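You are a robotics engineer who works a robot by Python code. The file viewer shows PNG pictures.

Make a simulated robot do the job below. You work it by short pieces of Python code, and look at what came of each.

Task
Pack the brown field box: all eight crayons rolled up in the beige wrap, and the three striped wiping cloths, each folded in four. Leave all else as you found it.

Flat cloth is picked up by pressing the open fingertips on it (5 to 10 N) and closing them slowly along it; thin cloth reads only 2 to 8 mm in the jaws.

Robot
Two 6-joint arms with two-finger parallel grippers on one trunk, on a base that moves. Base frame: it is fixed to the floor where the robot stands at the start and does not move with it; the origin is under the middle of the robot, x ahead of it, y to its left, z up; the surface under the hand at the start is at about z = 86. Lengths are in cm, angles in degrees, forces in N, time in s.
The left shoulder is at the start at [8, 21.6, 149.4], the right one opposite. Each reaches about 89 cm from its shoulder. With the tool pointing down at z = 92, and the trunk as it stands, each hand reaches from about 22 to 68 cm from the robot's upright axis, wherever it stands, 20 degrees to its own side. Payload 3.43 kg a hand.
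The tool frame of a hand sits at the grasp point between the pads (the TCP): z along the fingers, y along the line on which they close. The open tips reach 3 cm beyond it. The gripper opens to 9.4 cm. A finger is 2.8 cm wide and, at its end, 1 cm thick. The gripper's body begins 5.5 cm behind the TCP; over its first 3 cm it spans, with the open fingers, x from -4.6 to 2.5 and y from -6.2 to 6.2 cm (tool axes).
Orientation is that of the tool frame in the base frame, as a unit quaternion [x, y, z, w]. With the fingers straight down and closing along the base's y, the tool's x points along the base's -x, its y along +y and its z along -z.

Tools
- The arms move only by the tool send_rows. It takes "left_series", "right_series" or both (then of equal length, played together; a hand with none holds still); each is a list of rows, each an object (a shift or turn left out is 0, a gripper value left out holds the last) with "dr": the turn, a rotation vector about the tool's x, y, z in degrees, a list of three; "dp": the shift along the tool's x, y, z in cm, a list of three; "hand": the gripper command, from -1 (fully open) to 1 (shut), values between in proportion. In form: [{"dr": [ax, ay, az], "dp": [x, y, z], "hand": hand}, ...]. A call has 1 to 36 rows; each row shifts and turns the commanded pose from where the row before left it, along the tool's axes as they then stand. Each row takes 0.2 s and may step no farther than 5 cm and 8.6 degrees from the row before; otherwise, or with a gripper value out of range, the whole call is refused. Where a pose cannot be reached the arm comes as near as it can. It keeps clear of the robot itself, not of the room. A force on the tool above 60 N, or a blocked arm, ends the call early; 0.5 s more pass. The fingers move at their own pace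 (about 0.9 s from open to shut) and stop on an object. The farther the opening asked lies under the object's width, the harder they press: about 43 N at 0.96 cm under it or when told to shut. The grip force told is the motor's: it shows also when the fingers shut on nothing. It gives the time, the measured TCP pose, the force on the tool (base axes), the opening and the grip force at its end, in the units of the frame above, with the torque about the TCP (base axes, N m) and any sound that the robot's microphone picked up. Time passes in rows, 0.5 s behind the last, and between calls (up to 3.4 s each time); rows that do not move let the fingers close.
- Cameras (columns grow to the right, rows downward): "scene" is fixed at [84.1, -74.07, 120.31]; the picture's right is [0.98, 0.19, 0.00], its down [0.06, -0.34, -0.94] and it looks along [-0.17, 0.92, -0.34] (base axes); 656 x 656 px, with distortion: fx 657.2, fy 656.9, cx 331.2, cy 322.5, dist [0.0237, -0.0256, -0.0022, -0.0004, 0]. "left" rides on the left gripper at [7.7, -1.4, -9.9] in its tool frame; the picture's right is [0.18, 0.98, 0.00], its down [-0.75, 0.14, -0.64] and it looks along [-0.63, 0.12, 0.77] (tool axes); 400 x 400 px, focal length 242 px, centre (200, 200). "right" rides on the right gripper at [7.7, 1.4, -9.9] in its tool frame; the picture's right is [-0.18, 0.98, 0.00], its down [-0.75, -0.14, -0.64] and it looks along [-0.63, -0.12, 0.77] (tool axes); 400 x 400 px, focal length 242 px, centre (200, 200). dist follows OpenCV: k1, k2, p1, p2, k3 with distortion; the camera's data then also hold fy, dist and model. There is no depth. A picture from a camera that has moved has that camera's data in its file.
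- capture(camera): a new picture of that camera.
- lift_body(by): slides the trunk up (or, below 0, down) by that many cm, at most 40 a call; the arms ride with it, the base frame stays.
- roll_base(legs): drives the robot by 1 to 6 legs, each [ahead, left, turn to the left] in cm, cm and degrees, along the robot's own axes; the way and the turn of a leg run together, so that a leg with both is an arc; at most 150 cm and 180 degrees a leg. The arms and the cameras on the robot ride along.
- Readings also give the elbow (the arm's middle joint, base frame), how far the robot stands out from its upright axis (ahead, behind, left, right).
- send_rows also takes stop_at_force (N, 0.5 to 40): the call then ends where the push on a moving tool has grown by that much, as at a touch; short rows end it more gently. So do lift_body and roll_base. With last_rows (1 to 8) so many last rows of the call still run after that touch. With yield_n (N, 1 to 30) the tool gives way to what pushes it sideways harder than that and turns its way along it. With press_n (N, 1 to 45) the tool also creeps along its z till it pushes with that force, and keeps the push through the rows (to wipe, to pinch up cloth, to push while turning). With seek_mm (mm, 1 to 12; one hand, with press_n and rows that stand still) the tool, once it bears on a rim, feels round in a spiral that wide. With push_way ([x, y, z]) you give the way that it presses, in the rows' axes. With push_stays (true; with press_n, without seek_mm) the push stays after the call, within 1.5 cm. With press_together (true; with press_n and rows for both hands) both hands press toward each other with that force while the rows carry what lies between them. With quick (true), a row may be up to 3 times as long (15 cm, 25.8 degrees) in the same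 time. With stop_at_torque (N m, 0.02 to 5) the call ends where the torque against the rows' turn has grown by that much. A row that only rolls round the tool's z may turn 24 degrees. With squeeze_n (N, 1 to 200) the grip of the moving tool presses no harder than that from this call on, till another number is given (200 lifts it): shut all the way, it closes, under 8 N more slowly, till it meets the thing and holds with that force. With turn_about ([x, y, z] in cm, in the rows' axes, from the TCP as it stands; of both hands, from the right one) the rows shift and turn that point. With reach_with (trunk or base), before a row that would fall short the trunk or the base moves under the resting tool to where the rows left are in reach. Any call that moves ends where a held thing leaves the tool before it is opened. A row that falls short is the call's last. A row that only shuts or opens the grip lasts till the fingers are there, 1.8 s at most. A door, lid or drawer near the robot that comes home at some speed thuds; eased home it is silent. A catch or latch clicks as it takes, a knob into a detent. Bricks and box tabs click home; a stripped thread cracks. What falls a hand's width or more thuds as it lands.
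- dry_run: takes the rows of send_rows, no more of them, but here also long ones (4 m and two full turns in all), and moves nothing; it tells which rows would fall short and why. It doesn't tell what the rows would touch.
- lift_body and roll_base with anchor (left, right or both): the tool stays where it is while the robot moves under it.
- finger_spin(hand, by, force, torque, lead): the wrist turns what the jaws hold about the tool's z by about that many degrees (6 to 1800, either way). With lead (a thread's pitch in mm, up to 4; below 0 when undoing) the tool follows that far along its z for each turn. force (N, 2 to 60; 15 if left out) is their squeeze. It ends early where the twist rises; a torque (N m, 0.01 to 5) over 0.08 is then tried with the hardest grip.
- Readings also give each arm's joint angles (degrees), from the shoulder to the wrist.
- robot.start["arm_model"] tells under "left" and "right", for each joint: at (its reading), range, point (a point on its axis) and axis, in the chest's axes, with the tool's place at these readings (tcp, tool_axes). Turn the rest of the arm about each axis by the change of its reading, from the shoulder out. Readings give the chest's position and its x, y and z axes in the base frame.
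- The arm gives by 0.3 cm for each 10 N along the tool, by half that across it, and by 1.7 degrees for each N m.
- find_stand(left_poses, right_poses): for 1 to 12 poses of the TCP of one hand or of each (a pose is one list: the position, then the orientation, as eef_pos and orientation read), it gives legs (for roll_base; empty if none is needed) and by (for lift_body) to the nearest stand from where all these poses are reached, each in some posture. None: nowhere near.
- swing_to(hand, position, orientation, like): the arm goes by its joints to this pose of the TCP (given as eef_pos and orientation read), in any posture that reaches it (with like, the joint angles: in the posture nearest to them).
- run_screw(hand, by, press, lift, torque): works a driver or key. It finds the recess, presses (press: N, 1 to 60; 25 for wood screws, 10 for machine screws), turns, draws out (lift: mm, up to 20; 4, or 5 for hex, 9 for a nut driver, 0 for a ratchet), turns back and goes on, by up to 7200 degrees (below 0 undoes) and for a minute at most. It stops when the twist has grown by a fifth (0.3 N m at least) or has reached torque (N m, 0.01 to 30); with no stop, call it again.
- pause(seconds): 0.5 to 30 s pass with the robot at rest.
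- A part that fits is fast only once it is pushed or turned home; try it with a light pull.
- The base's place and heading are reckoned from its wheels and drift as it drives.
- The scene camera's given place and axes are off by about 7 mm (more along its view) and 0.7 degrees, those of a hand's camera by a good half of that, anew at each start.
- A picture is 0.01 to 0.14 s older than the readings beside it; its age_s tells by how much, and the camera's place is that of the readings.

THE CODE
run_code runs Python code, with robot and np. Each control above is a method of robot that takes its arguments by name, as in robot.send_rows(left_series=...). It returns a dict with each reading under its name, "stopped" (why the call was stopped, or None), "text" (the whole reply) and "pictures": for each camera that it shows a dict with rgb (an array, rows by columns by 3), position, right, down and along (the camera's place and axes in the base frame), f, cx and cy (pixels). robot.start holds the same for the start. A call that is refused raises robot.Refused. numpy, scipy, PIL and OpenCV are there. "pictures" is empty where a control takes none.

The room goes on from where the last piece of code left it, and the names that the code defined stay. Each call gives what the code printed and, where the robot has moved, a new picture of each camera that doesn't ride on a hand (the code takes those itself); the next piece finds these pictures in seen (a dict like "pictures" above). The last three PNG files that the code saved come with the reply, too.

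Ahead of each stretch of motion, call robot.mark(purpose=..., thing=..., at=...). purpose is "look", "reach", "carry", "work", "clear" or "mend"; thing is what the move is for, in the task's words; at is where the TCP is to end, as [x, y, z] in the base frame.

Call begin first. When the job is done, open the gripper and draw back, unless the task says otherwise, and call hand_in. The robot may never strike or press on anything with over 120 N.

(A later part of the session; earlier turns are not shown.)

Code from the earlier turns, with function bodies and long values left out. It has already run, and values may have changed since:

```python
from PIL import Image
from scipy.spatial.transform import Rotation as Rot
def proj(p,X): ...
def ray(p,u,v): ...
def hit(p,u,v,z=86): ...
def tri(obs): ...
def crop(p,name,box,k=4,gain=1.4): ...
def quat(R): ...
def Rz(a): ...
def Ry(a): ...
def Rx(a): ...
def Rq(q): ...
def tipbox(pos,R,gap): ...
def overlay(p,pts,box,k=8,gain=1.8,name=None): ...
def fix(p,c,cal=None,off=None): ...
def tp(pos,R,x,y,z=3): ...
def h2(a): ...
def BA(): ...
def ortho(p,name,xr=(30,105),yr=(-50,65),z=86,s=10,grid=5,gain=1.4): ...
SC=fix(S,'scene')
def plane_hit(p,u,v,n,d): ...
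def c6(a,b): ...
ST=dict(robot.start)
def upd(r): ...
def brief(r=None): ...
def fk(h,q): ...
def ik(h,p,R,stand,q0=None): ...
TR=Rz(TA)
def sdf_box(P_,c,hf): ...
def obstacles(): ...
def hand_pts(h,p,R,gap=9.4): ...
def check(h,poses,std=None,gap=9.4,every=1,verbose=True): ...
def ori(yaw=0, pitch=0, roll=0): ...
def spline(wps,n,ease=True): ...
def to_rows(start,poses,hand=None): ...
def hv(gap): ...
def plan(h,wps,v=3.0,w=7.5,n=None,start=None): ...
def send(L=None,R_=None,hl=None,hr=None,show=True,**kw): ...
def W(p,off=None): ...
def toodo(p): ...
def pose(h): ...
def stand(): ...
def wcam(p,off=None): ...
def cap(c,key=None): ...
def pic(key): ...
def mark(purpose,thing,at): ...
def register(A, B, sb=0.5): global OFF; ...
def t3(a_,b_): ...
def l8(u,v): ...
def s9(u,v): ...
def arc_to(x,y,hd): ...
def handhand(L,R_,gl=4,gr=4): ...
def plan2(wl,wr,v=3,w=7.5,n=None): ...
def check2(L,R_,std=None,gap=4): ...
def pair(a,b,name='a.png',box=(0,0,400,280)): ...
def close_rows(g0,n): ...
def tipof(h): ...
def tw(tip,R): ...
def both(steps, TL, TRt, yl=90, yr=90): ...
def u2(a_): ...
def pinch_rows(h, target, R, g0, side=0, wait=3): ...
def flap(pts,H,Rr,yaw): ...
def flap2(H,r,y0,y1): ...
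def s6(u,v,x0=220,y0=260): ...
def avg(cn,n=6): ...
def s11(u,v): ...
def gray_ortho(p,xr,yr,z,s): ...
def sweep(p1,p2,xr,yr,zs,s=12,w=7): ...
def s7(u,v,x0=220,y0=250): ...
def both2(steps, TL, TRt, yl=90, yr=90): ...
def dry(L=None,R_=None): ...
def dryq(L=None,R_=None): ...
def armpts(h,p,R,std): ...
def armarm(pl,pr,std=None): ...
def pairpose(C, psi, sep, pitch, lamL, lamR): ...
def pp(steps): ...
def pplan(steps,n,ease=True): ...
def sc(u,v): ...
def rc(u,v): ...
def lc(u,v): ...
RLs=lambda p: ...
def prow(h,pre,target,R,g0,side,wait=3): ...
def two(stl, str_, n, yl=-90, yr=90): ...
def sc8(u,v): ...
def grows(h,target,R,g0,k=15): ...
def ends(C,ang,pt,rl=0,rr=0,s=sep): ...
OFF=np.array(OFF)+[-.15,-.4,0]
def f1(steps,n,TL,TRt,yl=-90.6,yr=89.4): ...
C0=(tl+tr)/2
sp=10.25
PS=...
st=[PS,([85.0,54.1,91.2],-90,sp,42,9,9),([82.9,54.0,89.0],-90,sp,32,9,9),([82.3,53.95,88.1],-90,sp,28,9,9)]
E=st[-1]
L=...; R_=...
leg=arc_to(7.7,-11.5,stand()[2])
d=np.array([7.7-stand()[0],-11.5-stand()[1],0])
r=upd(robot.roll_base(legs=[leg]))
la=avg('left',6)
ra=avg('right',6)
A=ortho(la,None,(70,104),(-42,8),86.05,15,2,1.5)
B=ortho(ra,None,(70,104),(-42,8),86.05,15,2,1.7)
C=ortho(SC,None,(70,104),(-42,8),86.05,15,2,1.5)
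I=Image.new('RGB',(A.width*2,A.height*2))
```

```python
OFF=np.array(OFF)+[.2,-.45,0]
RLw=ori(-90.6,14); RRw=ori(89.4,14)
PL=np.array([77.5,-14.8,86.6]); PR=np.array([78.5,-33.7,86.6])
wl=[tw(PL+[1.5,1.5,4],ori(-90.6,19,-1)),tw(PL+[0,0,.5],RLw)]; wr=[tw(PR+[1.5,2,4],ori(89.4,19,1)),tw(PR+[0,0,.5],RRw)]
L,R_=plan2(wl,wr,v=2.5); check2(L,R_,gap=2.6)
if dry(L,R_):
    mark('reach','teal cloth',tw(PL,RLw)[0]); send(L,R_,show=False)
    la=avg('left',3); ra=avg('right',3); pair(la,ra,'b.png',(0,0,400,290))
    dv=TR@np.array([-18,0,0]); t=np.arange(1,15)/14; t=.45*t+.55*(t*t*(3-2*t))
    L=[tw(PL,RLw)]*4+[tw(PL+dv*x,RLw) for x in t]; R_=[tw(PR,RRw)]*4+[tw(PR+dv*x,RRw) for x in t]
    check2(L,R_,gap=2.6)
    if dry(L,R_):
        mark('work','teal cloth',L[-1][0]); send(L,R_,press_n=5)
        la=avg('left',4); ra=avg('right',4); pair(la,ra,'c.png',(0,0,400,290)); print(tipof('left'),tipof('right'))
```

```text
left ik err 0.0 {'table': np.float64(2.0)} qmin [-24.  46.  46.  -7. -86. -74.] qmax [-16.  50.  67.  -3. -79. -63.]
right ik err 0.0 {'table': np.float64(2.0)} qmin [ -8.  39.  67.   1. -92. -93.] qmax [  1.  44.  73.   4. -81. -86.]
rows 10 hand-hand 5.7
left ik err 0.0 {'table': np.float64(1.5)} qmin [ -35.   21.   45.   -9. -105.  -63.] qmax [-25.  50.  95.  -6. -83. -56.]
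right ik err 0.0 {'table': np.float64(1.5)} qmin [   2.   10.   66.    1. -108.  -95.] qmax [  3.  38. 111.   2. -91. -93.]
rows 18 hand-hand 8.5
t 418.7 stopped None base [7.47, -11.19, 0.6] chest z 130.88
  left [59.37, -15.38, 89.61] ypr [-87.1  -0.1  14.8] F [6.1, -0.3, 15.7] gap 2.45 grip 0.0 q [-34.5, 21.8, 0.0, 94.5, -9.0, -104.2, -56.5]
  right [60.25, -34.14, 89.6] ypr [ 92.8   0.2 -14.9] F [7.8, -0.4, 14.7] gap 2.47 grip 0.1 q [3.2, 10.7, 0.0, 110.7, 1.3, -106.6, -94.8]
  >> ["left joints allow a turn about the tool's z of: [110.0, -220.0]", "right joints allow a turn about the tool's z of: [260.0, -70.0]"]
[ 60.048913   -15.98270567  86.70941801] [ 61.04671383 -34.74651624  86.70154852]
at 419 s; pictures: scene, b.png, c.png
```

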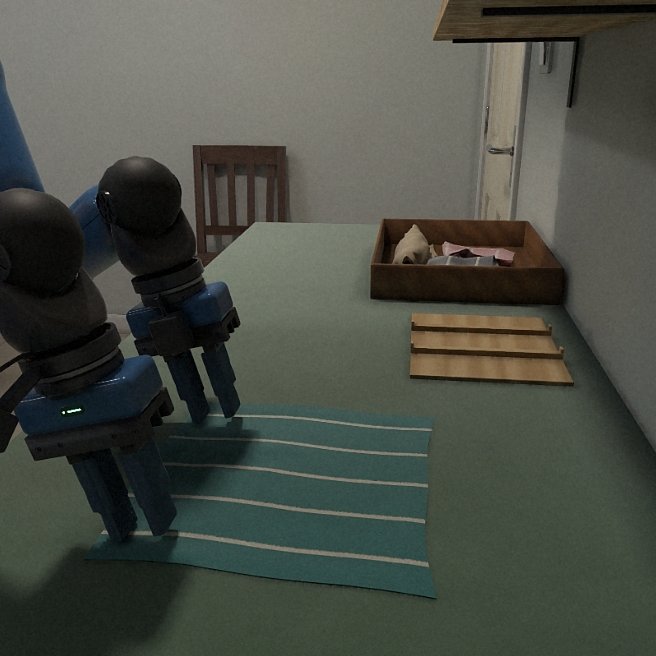

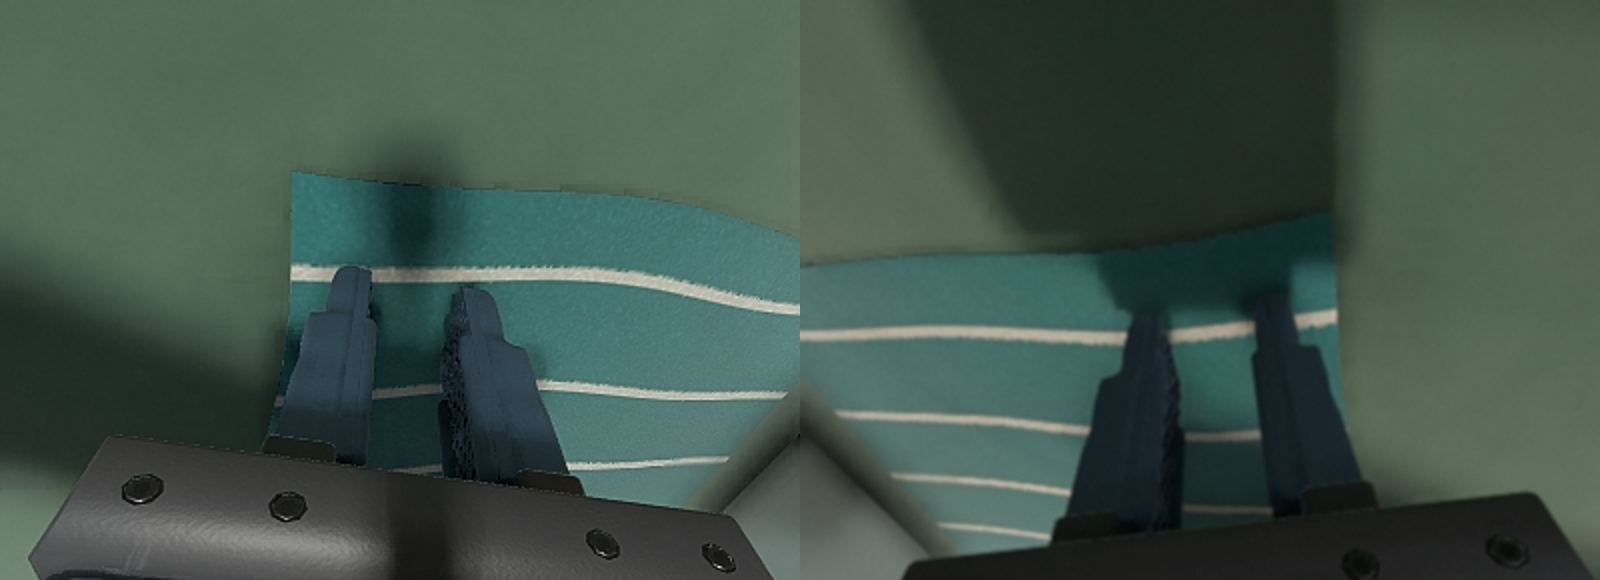

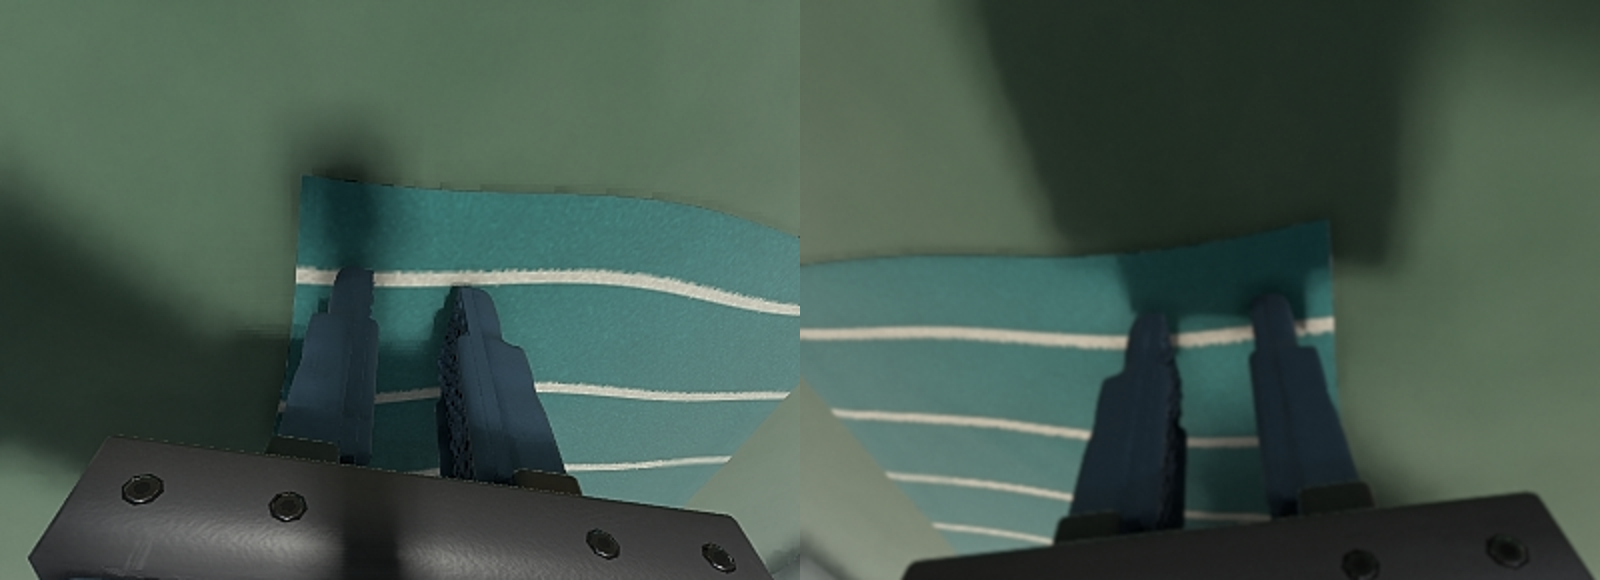

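```python
sa=avg('scene',6); C=ortho(sa,None,(53,87),(-42,-8),86.05,22,2,1.7)
tl,tr=tipof('left'),tipof('right')
TL=np.array([70.1,-13.0,86.1]); TRt=np.array([71.3,-35.6,86.1]); RLw=ori(-90.8,0); RRw=ori(89.2,0)
wl=[tw(tl+[0,0,1.5],ori(-90.6,14)),tw([65.5,-14.2,89.5],ori(-90.6,6)),tw(TL+[0,0,1.5],RLw)]
wr=[tw(tr+[0,0,1.5],ori(89.4,14)),tw([66.5,-35.2,89.5],ori(89.4,7)),tw(TRt+[0,0,1.5],RRw)]
L,R_=plan2(wl,wr,v=2.2); check2(L,R_,gap=3.1)
if dry(L,R_):
    mark('reach','teal cloth',L[-1][0]); send(L,R_,hl=[None]*3+[hv(3.1)]*(len(L)-3),hr=[None]*3+[hv(3.1)]*(len(L)-3))
    la=avg('left',6); ra=avg('right',6); cap('left','t1l'); cap('right','t1r')
    A=ortho(la,None,(53,87),(-42,-8),86.05,22,2,1.5); B=ortho(ra,None,(53,87),(-42,-8),86.05,22,2,1.7)
    I=Image.new('RGB',(A.width*2,A.height)); I.paste(A,(0,0)); I.paste(B,(A.width,0)); I.save('a.png'); C.save('b.png')
```

```text
left ik err 0.0 {'table': np.float64(2.7)} qmin [ -34.   23.   59.   -9. -110.  -65.] qmax [ -23.   44.   95.    0. -103.  -57.]
right ik err 0.0 {'table': np.float64(2.6)} qmin [   3.   12.   73.   -0. -114.  -95.] qmax [   3.   37.  111.    1. -109.  -95.]
rows 10 hand-hand 8.4
t 426.1 stopped None base [7.47, -11.19, 0.6] chest z 130.87
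  left [69.99, -12.34, 89.7] ypr [-87.6   0.1  -0.7] F [-1.4, -1.6, 0.5] gap 3.07 grip 0.1 q [-23.2, 43.9, 0.0, 58.0, 0.2, -102.6, -64.9]
  right [71.06, -35.12, 89.62] ypr [92.8 -0.1  1.2] F [-0.4, -2.3, 1.2] gap 3.1 grip 0.0 q [3.2, 36.3, 0.0, 71.7, 0.0, -109.2, -95.3]
  >> ["left joints allow a turn about the tool's z of: [100.0, -230.0]", "right joints allow a turn about the tool's z of: [260.0, -70.0]"]
at 426 s; pictures: scene, a.png, b.png
```

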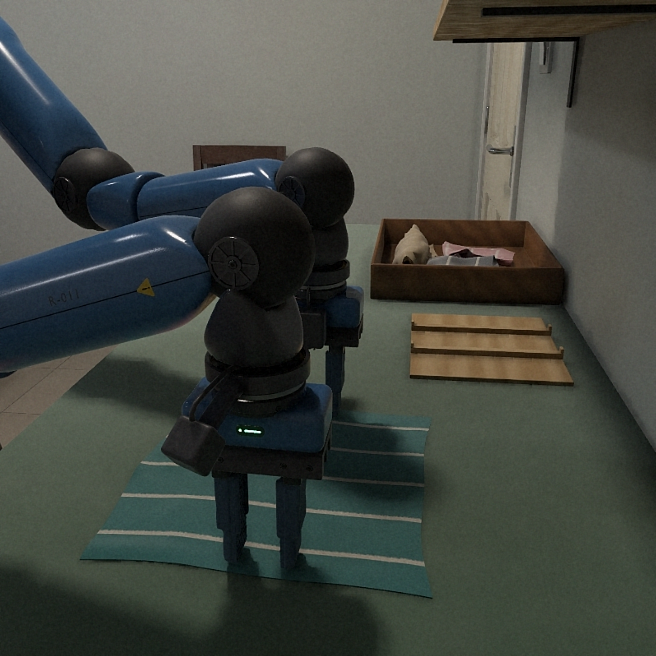

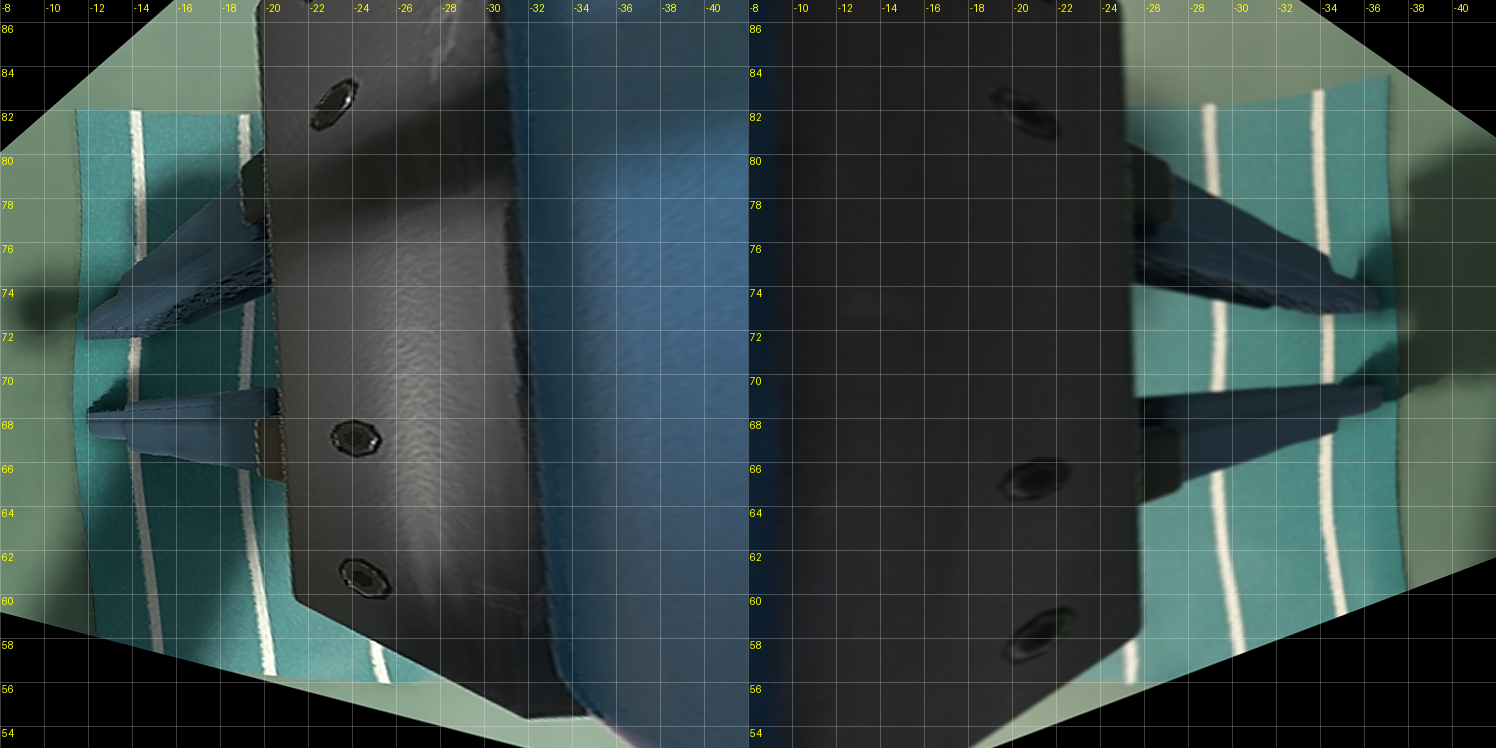

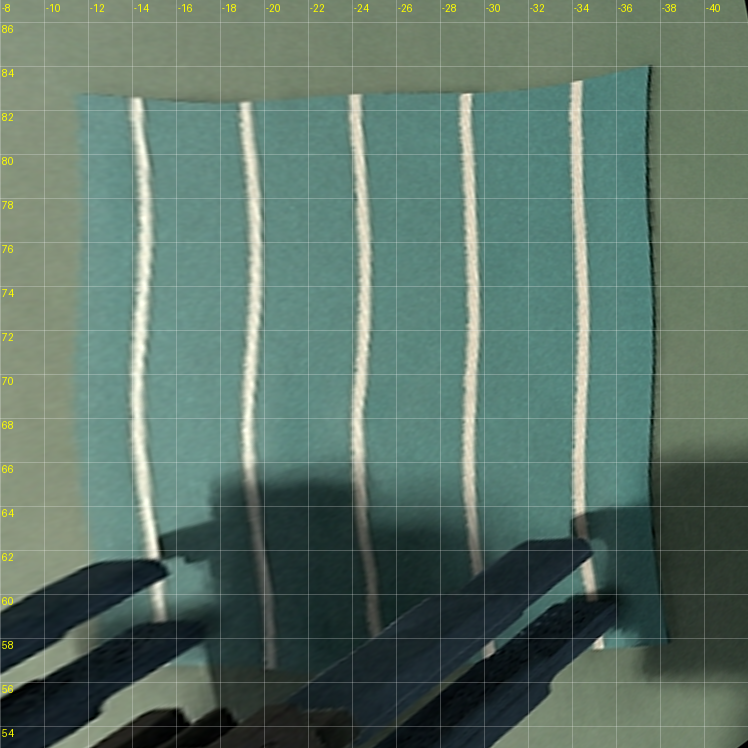

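```python
TL=np.array([69.55,-13.2,86.2]); TRt=np.array([70.65,-35.55,86.2]); RLw=ori(-90.8,0); RRw=ori(89.2,0)
L=plan('left',[tw(TL+[0,0,.4],RLw)],n=2); R_=plan('right',[tw(TRt+[0,0,.4],RRw)],n=2)
mark('reach','teal cloth',tw(TL,RLw)[0]); send(L,R_,show=False)
rl=prow('left',[],tw(TL,RLw)[0],RLw,3.1,0); rr=prow('right',[],tw(TRt,RRw)[0],RRw,3.1,0)
r=upd(robot.send_rows(left_series=rl,right_series=rr,press_n=7)); brief(r)
TL,TRt=tipof('left'),tipof('right'); print(TL,TRt)
la=avg('left',3); ra=avg('right',3); pair(la,ra,'a.png',(0,0,400,290))
if 0.12<r['left_finger_gap']<.5 and 0.12<r['right_finger_gap']<.5:
    ST1=[(0,0,0,86.15,0),(-.2,0,-.12,90,10),(-.8,0,-.2,95,24),(-1.5,0,-.2,99.4,38)]
    L,R_=f1(ST1,13,TL,TRt,-90.8,89.2); check2(L,R_,gap=.3)
    if dry(L,R_):
        mark('work','teal cloth',L[-1][0]); send(L,R_)
la=avg('left',4); ra=avg('right',4); pair(la,ra,'b.png',(0,0,400,290))
```

```text
t 437.0 stopped None base [7.47, -11.19, 0.6] chest z 130.88
  left [69.58, -12.64, 89.16] ypr [-87.2  -0.2   0.6] F [-1.1, -2.6, 7.4] gap 0.0 grip 33.1 q [-23.7, 42.5, 0.0, 59.3, 0.0, -101.3, -64.3]
  right [70.56, -34.95, 89.13] ypr [92.6 -0.1 -0.2] F [-0.7, 2.2, 6.8] gap 0.0 grip 1.6 q [3.2, 34.7, 0.0, 73.4, 0.1, -108.0, -95.0]
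  >> ["left joints allow a turn about the tool's z of: [100.0, -230.0]", "right joints allow a turn about the tool's z of: [260.0, -70.0]"]
[ 69.5121234  -13.23164576  86.16020394] [ 70.60057188 -35.52348555  86.13002999]
at 437 s; pictures: scene, a.png, b.png
```

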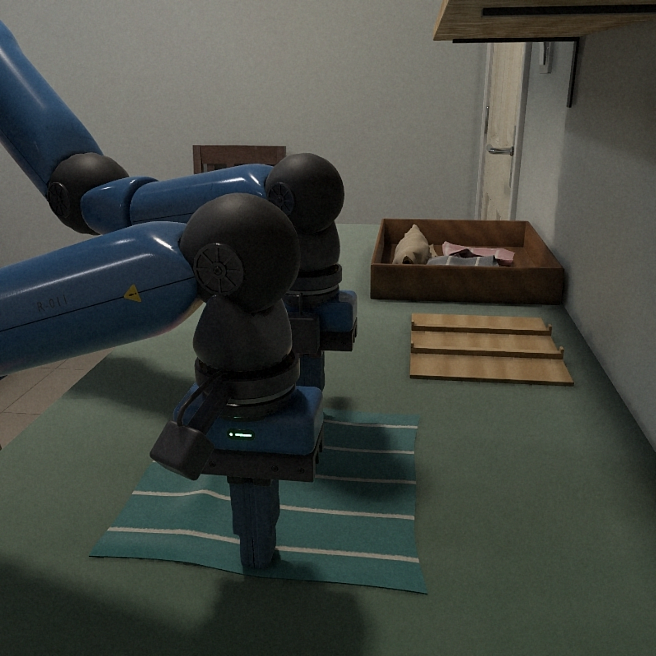

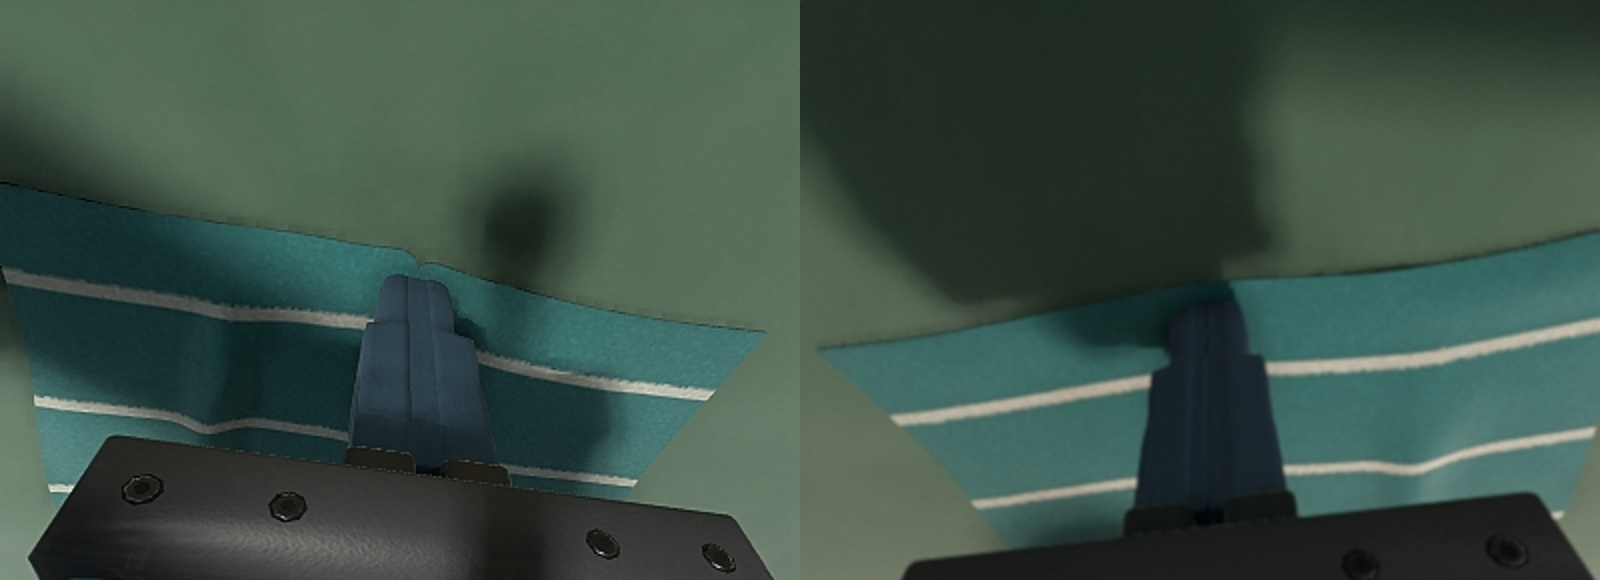

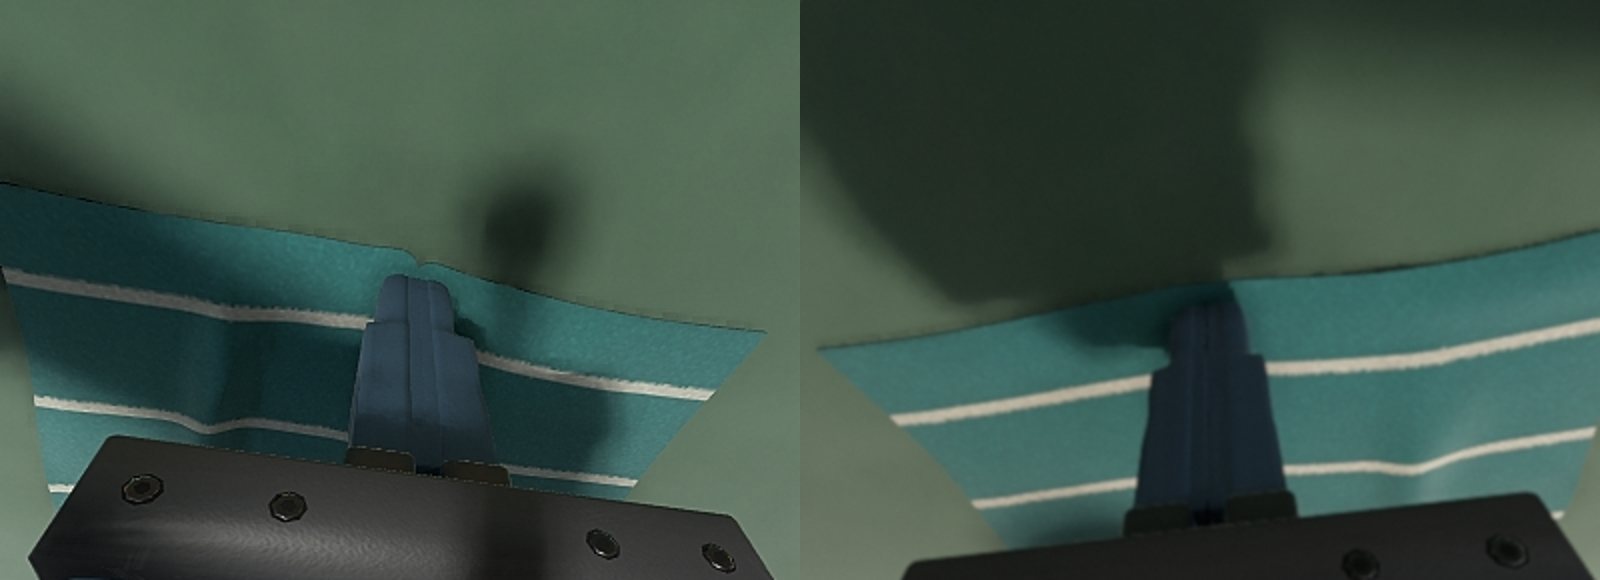

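```python
tl,tr=tipof('left'),tipof('right')
L=plan('left',[tw(tl+[0,0,1.6],RLw)],n=6); R_=plan('right',[tw(tr+[0,0,1.6],RRw)],n=6)
H=[None,None,None,hv(4.2),hv(4.2),hv(4.2)]
mark('mend','teal cloth',L[-1][0]); send(L,R_,hl=H,hr=H)
r=upd(robot.pause(seconds=.5))
la=avg('left',6); ra=avg('right',6); sa=avg('scene',6); pair(la,ra,'b.png',(0,50,400,290))
A=ortho(la,None,(53,87),(-42,-8),86.05,22,2,1.5); B=ortho(ra,None,(53,87),(-42,-8),86.05,22,2,1.7)
I=Image.new('RGB',(A.width*2,A.height)); I.paste(A,(0,0)); I.paste(B,(A.width,0)); I.save('a.png'); crop(sa,'c.png',(60,400,460,620),3,2.0)
```

```text
t 438.8 stopped None base [7.47, -11.19, 0.6] chest z 130.87
  left [69.74, -12.6, 90.33] ypr [-87.7   0.1  -0.7] F [-0.3, -0.5, -1.3] gap 4.15 grip 0.0 q [-23.5, 43.7, 0.0, 59.5, 0.2, -103.8, -64.9]
  right [70.62, -35.03, 90.24] ypr [92.4 -0.1  0.1] F [-0.4, 1.6, 0.5] gap 4.2 grip 0.1 q [3.2, 35.1, 0.0, 74.9, 0.1, -110.1, -95.0]
  >> ["left joints allow a turn about the tool's z of: [100.0, -230.0]", "right joints allow a turn about the tool's z of: [260.0, -70.0]"]
at 439 s; pictures: scene, b.png, a.png, c.png
```

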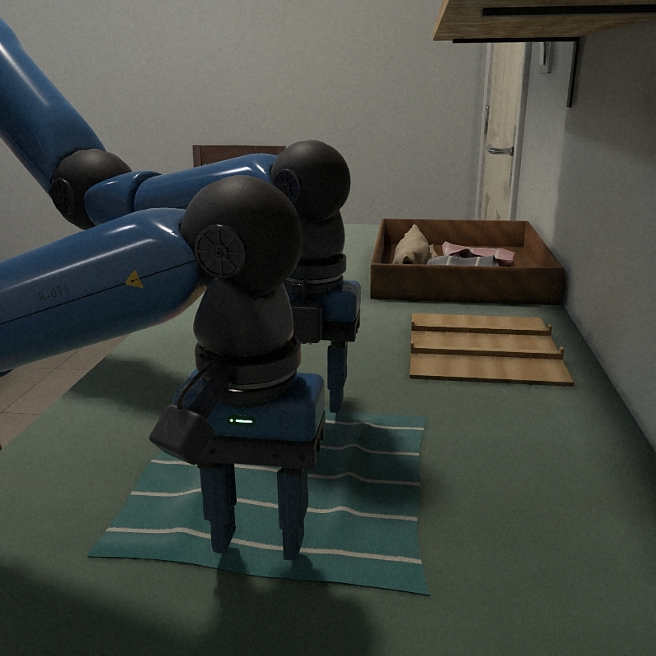

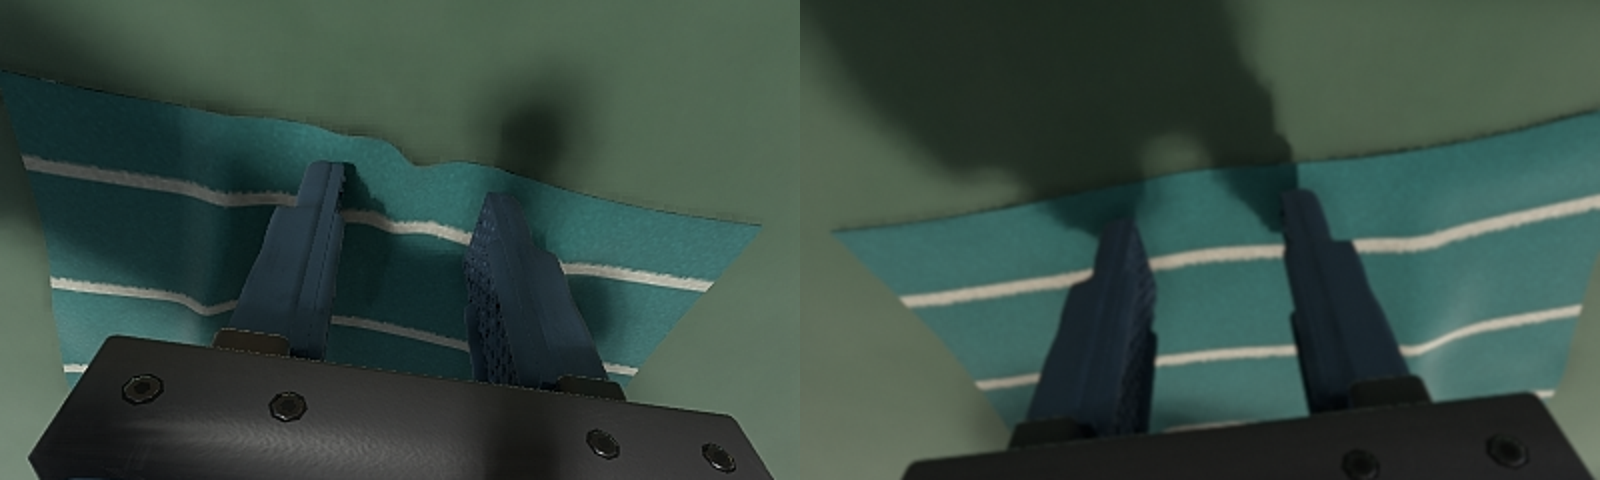

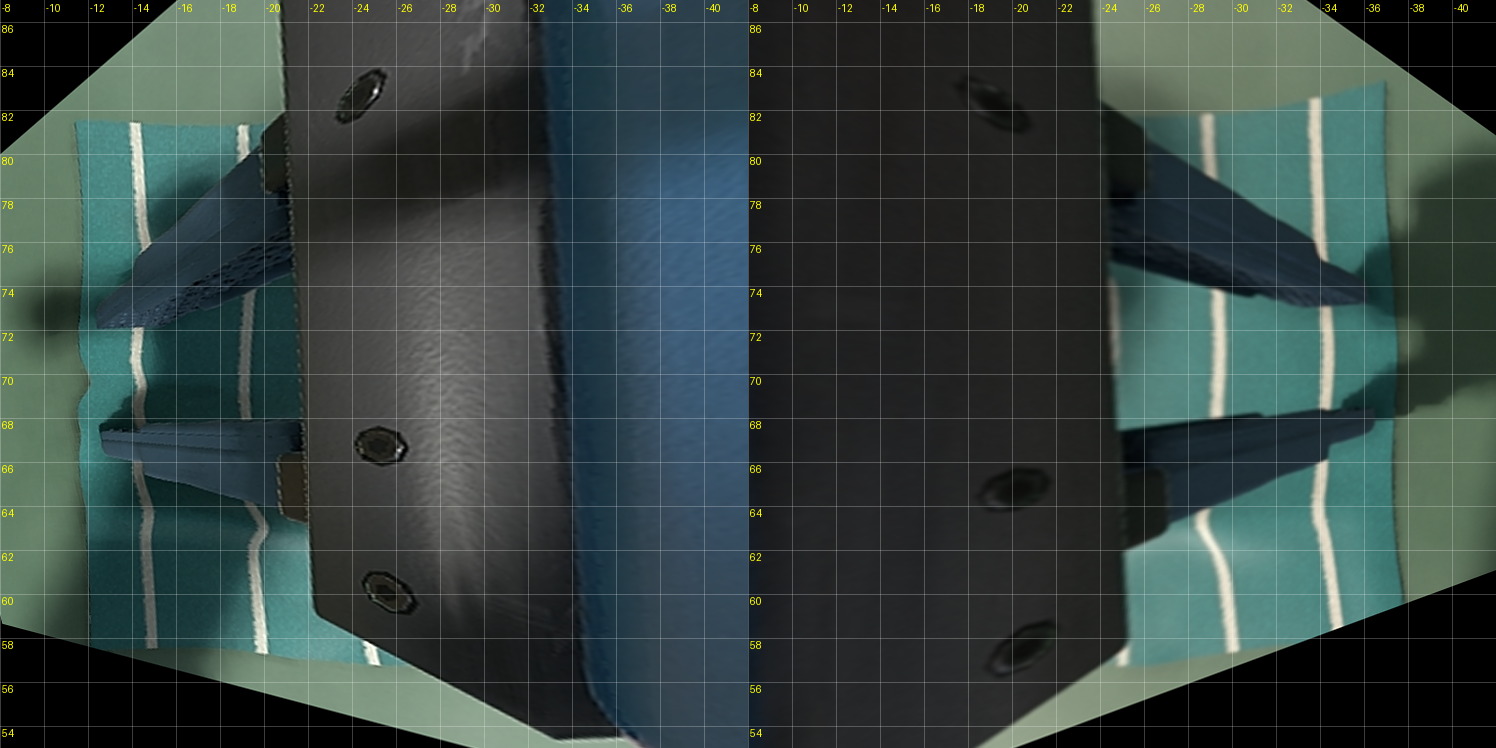

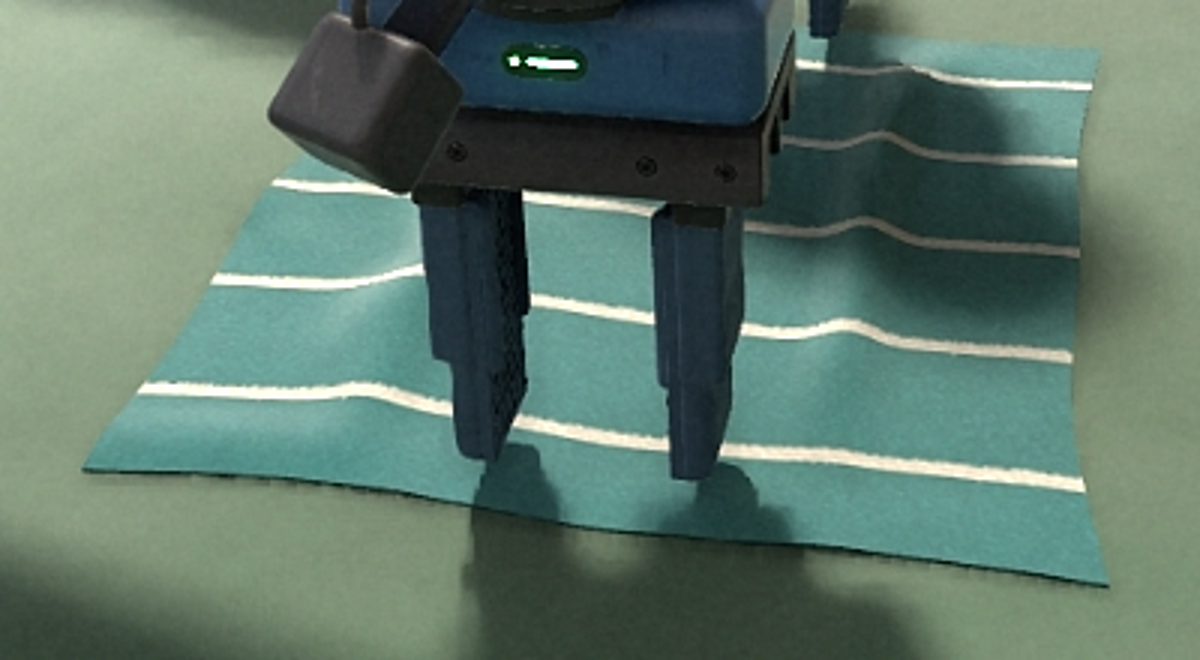

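```python
import inspect
print(tipof('left'), tipof('right'), stand(), OFF)
```

```text
[ 69.59949565 -13.18998462  87.32024597] [ 70.64402272 -35.59361113  87.220006  ] (np.float64(7.340845121891288), np.float64(-12.186339207871722), np.float64(1.067380237496103), np.float64(130.86999999999998)) [-0.17454275 -0.98995385  0.33396097]
at 439 s; pictures: none, as the robot has not moved
```

```python
a=cap('left'); b=cap('right'); pair(a,b,'a.png',(0,0,400,400))
s_=cap('scene'); crop(s_,'b.png',(0,250,656,656),2,1.3)
ortho(s_,'c.png',(45,95),(-50,0),86.1,16,5,1.4)
print(pose('left'),pose('right'))
print({k:ST[k] for k in ST if 'force' in k or 'open' in k})
```

```text
(array([ 69.63777231, -13.19324711,  90.32      ]), array([[-0.04540125,  0.99888735, -0.01275888],
       [ 0.99896744,  0.04541878,  0.0010875 ],
       [ 0.00166578, -0.01269634, -0.99991801]])) (array([ 70.6483782 , -35.59773719,  90.22      ]), array([[ 0.04823539, -0.99883494, -0.00145183],
       [-0.99883495, -0.04823739,  0.00137535],
       [-0.00144378,  0.00138379, -0.999998  ]]))
{'left_contact_force': [-0.4, -0.5, -1.3], 'left_grip_force': 0.0, 'right_contact_force': [-0.5, 1.5, 0.5], 'right_grip_force': 0.0, 'left_mean force': [-0.37, -0.5, -1.31], 'right_mean force': [-0.41, 1.55, 0.43]}
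at 439 s; pictures: a.png, b.png, c.png
```

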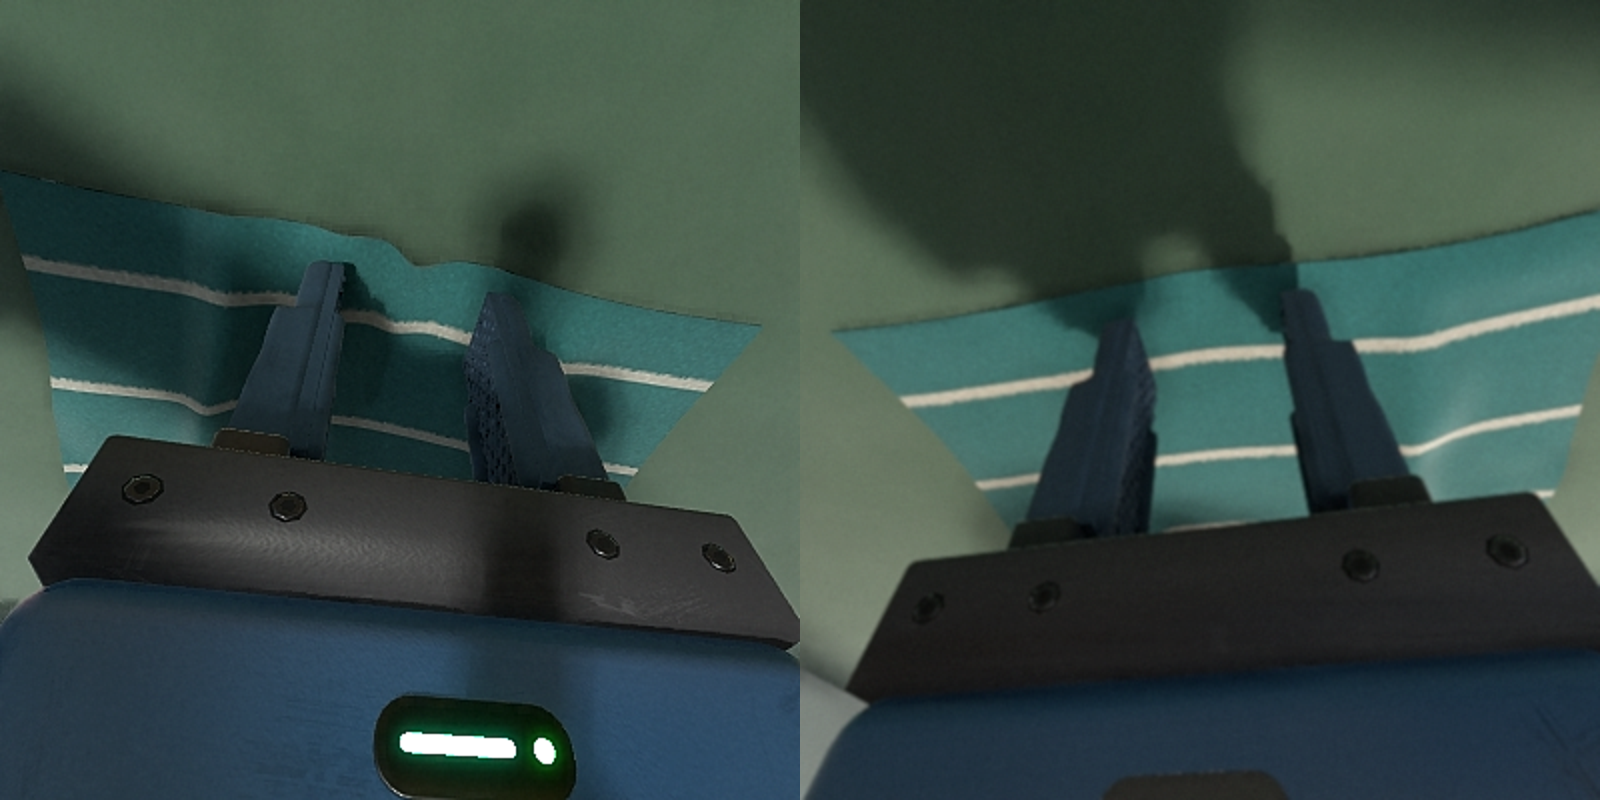

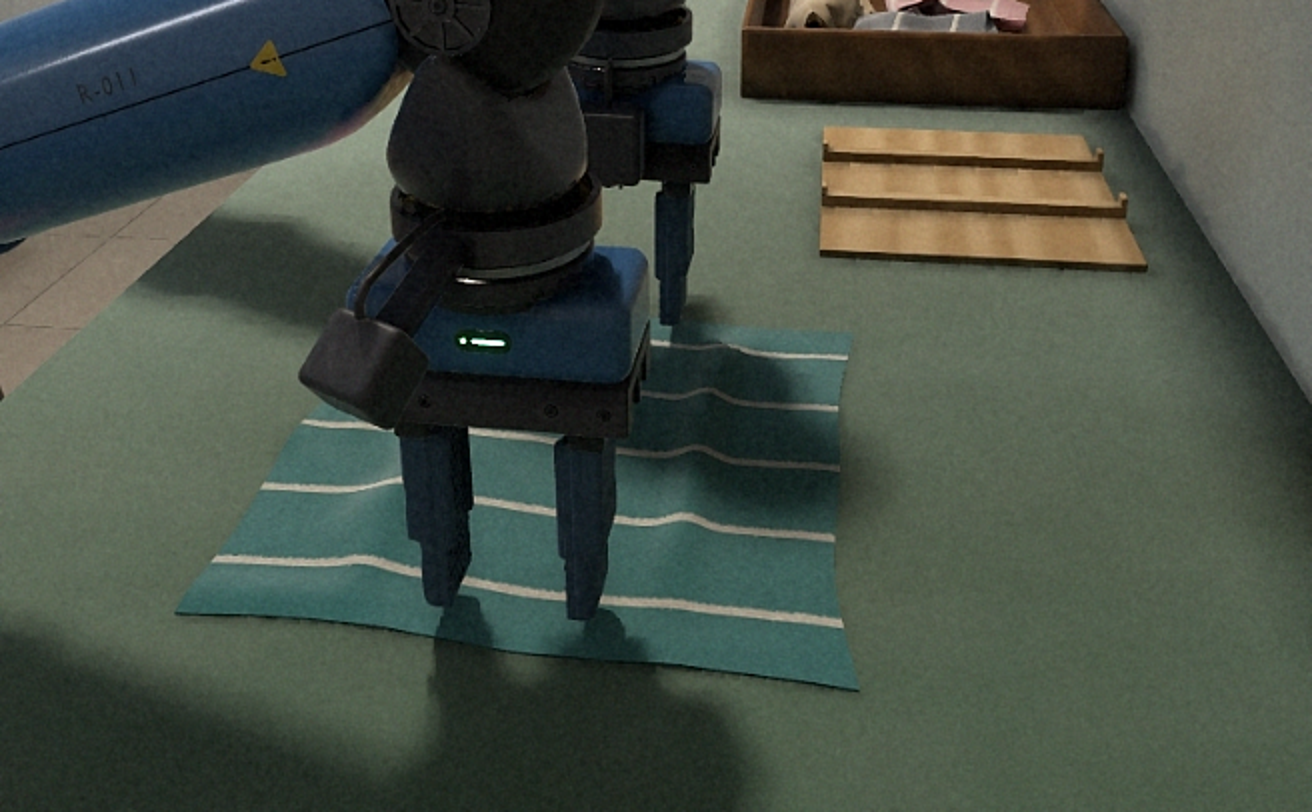

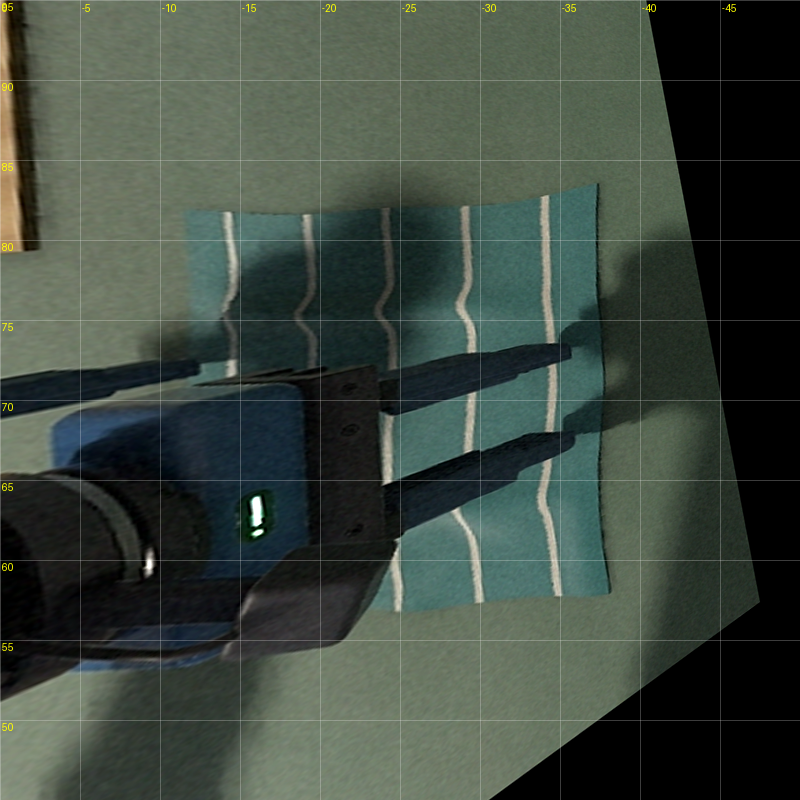

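```python
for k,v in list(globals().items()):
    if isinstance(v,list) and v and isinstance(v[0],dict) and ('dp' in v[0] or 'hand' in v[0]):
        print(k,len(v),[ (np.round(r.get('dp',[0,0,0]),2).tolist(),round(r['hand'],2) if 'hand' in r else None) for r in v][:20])
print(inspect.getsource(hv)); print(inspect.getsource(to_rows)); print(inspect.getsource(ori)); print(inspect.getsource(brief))
print(ST['text'] if 'text' in ST else '')
print(Rot.from_matrix(RLw).as_quat(), Rot.from_matrix(RRw).as_quat())
```

```text
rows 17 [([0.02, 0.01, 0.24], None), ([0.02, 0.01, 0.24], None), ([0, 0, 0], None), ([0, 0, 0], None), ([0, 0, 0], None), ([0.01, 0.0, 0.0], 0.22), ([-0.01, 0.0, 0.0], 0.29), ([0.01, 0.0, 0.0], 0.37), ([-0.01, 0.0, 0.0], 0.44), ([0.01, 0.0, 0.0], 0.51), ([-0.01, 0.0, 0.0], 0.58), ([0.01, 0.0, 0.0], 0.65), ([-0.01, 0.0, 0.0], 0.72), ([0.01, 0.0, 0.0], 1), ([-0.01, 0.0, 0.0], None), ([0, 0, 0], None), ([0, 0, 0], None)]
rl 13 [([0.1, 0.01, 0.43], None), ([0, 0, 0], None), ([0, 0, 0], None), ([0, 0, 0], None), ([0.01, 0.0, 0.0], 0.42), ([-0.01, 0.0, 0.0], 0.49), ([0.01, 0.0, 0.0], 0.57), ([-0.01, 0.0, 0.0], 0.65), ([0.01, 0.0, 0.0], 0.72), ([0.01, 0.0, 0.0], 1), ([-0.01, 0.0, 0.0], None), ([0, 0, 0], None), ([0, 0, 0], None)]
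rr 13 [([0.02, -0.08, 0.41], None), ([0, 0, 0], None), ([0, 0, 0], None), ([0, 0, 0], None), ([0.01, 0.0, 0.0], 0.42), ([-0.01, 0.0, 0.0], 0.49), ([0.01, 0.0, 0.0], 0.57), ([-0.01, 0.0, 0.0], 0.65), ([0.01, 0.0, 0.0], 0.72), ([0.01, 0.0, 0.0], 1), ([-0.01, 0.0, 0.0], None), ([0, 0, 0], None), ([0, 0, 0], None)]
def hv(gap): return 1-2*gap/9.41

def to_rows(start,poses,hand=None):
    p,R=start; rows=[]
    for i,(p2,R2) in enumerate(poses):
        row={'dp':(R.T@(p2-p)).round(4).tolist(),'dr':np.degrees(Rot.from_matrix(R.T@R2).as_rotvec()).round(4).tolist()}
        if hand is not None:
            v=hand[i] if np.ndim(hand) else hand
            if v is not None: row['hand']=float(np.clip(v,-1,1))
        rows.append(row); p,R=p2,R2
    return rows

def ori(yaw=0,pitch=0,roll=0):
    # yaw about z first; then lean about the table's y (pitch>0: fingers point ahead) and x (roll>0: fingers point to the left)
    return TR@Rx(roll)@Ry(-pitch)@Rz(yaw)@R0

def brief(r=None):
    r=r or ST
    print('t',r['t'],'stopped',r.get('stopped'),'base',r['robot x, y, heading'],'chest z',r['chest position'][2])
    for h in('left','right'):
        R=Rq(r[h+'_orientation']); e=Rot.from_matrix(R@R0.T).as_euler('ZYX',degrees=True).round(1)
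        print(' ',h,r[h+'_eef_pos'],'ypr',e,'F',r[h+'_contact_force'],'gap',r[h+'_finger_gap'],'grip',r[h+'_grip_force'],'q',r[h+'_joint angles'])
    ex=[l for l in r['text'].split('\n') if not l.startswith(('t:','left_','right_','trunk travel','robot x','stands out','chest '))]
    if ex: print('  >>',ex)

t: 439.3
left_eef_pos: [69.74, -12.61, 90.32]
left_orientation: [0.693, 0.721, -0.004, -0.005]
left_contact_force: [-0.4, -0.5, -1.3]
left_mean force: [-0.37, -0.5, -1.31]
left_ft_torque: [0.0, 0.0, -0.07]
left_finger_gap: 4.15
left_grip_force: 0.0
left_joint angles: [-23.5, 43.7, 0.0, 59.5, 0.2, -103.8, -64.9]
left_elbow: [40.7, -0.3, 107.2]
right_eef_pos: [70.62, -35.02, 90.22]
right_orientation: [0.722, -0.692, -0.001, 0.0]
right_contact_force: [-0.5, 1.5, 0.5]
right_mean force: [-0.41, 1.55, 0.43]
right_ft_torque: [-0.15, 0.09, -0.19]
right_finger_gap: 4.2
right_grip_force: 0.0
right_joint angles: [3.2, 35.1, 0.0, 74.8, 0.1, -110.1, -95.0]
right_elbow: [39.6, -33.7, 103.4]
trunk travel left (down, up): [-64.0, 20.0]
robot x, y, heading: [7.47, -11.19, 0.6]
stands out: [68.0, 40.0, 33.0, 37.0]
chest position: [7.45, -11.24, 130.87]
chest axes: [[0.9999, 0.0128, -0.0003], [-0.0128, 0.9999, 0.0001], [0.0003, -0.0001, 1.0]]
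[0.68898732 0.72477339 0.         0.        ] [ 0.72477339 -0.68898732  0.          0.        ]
at 439 s; pictures: none, as the robot has not moved
```

```python
tl=np.array([69.55,-13.25,86.25]); tr_=np.array([70.65,-35.55,86.25])
mark('mend','teal wiping cloth',tw(tl,RLw)[0])
rl=prow('left',[],tw(tl,RLw)[0],RLw,4.15,0,wait=6); rr=prow('right',[],tw(tr_,RRw)[0],RRw,4.15,0,wait=6)
print(len(rl),len(rr),rl[0],rr[0])
r=upd(robot.send_rows(left_series=rl,right_series=rr,press_n=8.5)); brief(r)
print(tipof('left'),tipof('right'))
a=cap('left'); b=cap('right'); pair(a,b,'a.png',(0,0,400,300))
```

```text
19 19 {'dp': [-0.0545, -0.0767, 1.071], 'dr': [-0.7272, -0.0973, -0.2972]} {'dp': [-0.0462, -0.0053, 0.9701], 'dr': [0.0792, 0.0828, -0.1352]}
t 446.4 stopped None base [7.47, -11.19, 0.6] chest z 130.88
  left [69.49, -12.71, 89.15] ypr [-87.4  -0.3   0.4] F [-1.4, -0.1, 9.7] gap 0.24 grip 22.4 q [-23.7, 42.6, 0.0, 59.1, 0.0, -101.4, -64.4]
  right [70.51, -34.93, 89.13] ypr [92.6  0.4 -0.1] F [-1.1, -2.4, 7.9] gap 0.24 grip 22.4 q [2.9, 34.7, 0.0, 73.4, -0.4, -108.0, -94.9]
  >> ["left joints allow a turn about the tool's z of: [100.0, -230.0]", "right joints allow a turn about the tool's z of: [260.0, -70.0]"]
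[ 69.40992354 -13.30682032  86.15010198] [ 70.54269939 -35.52946129  86.13007798]
at 446 s; pictures: scene, a.png
```

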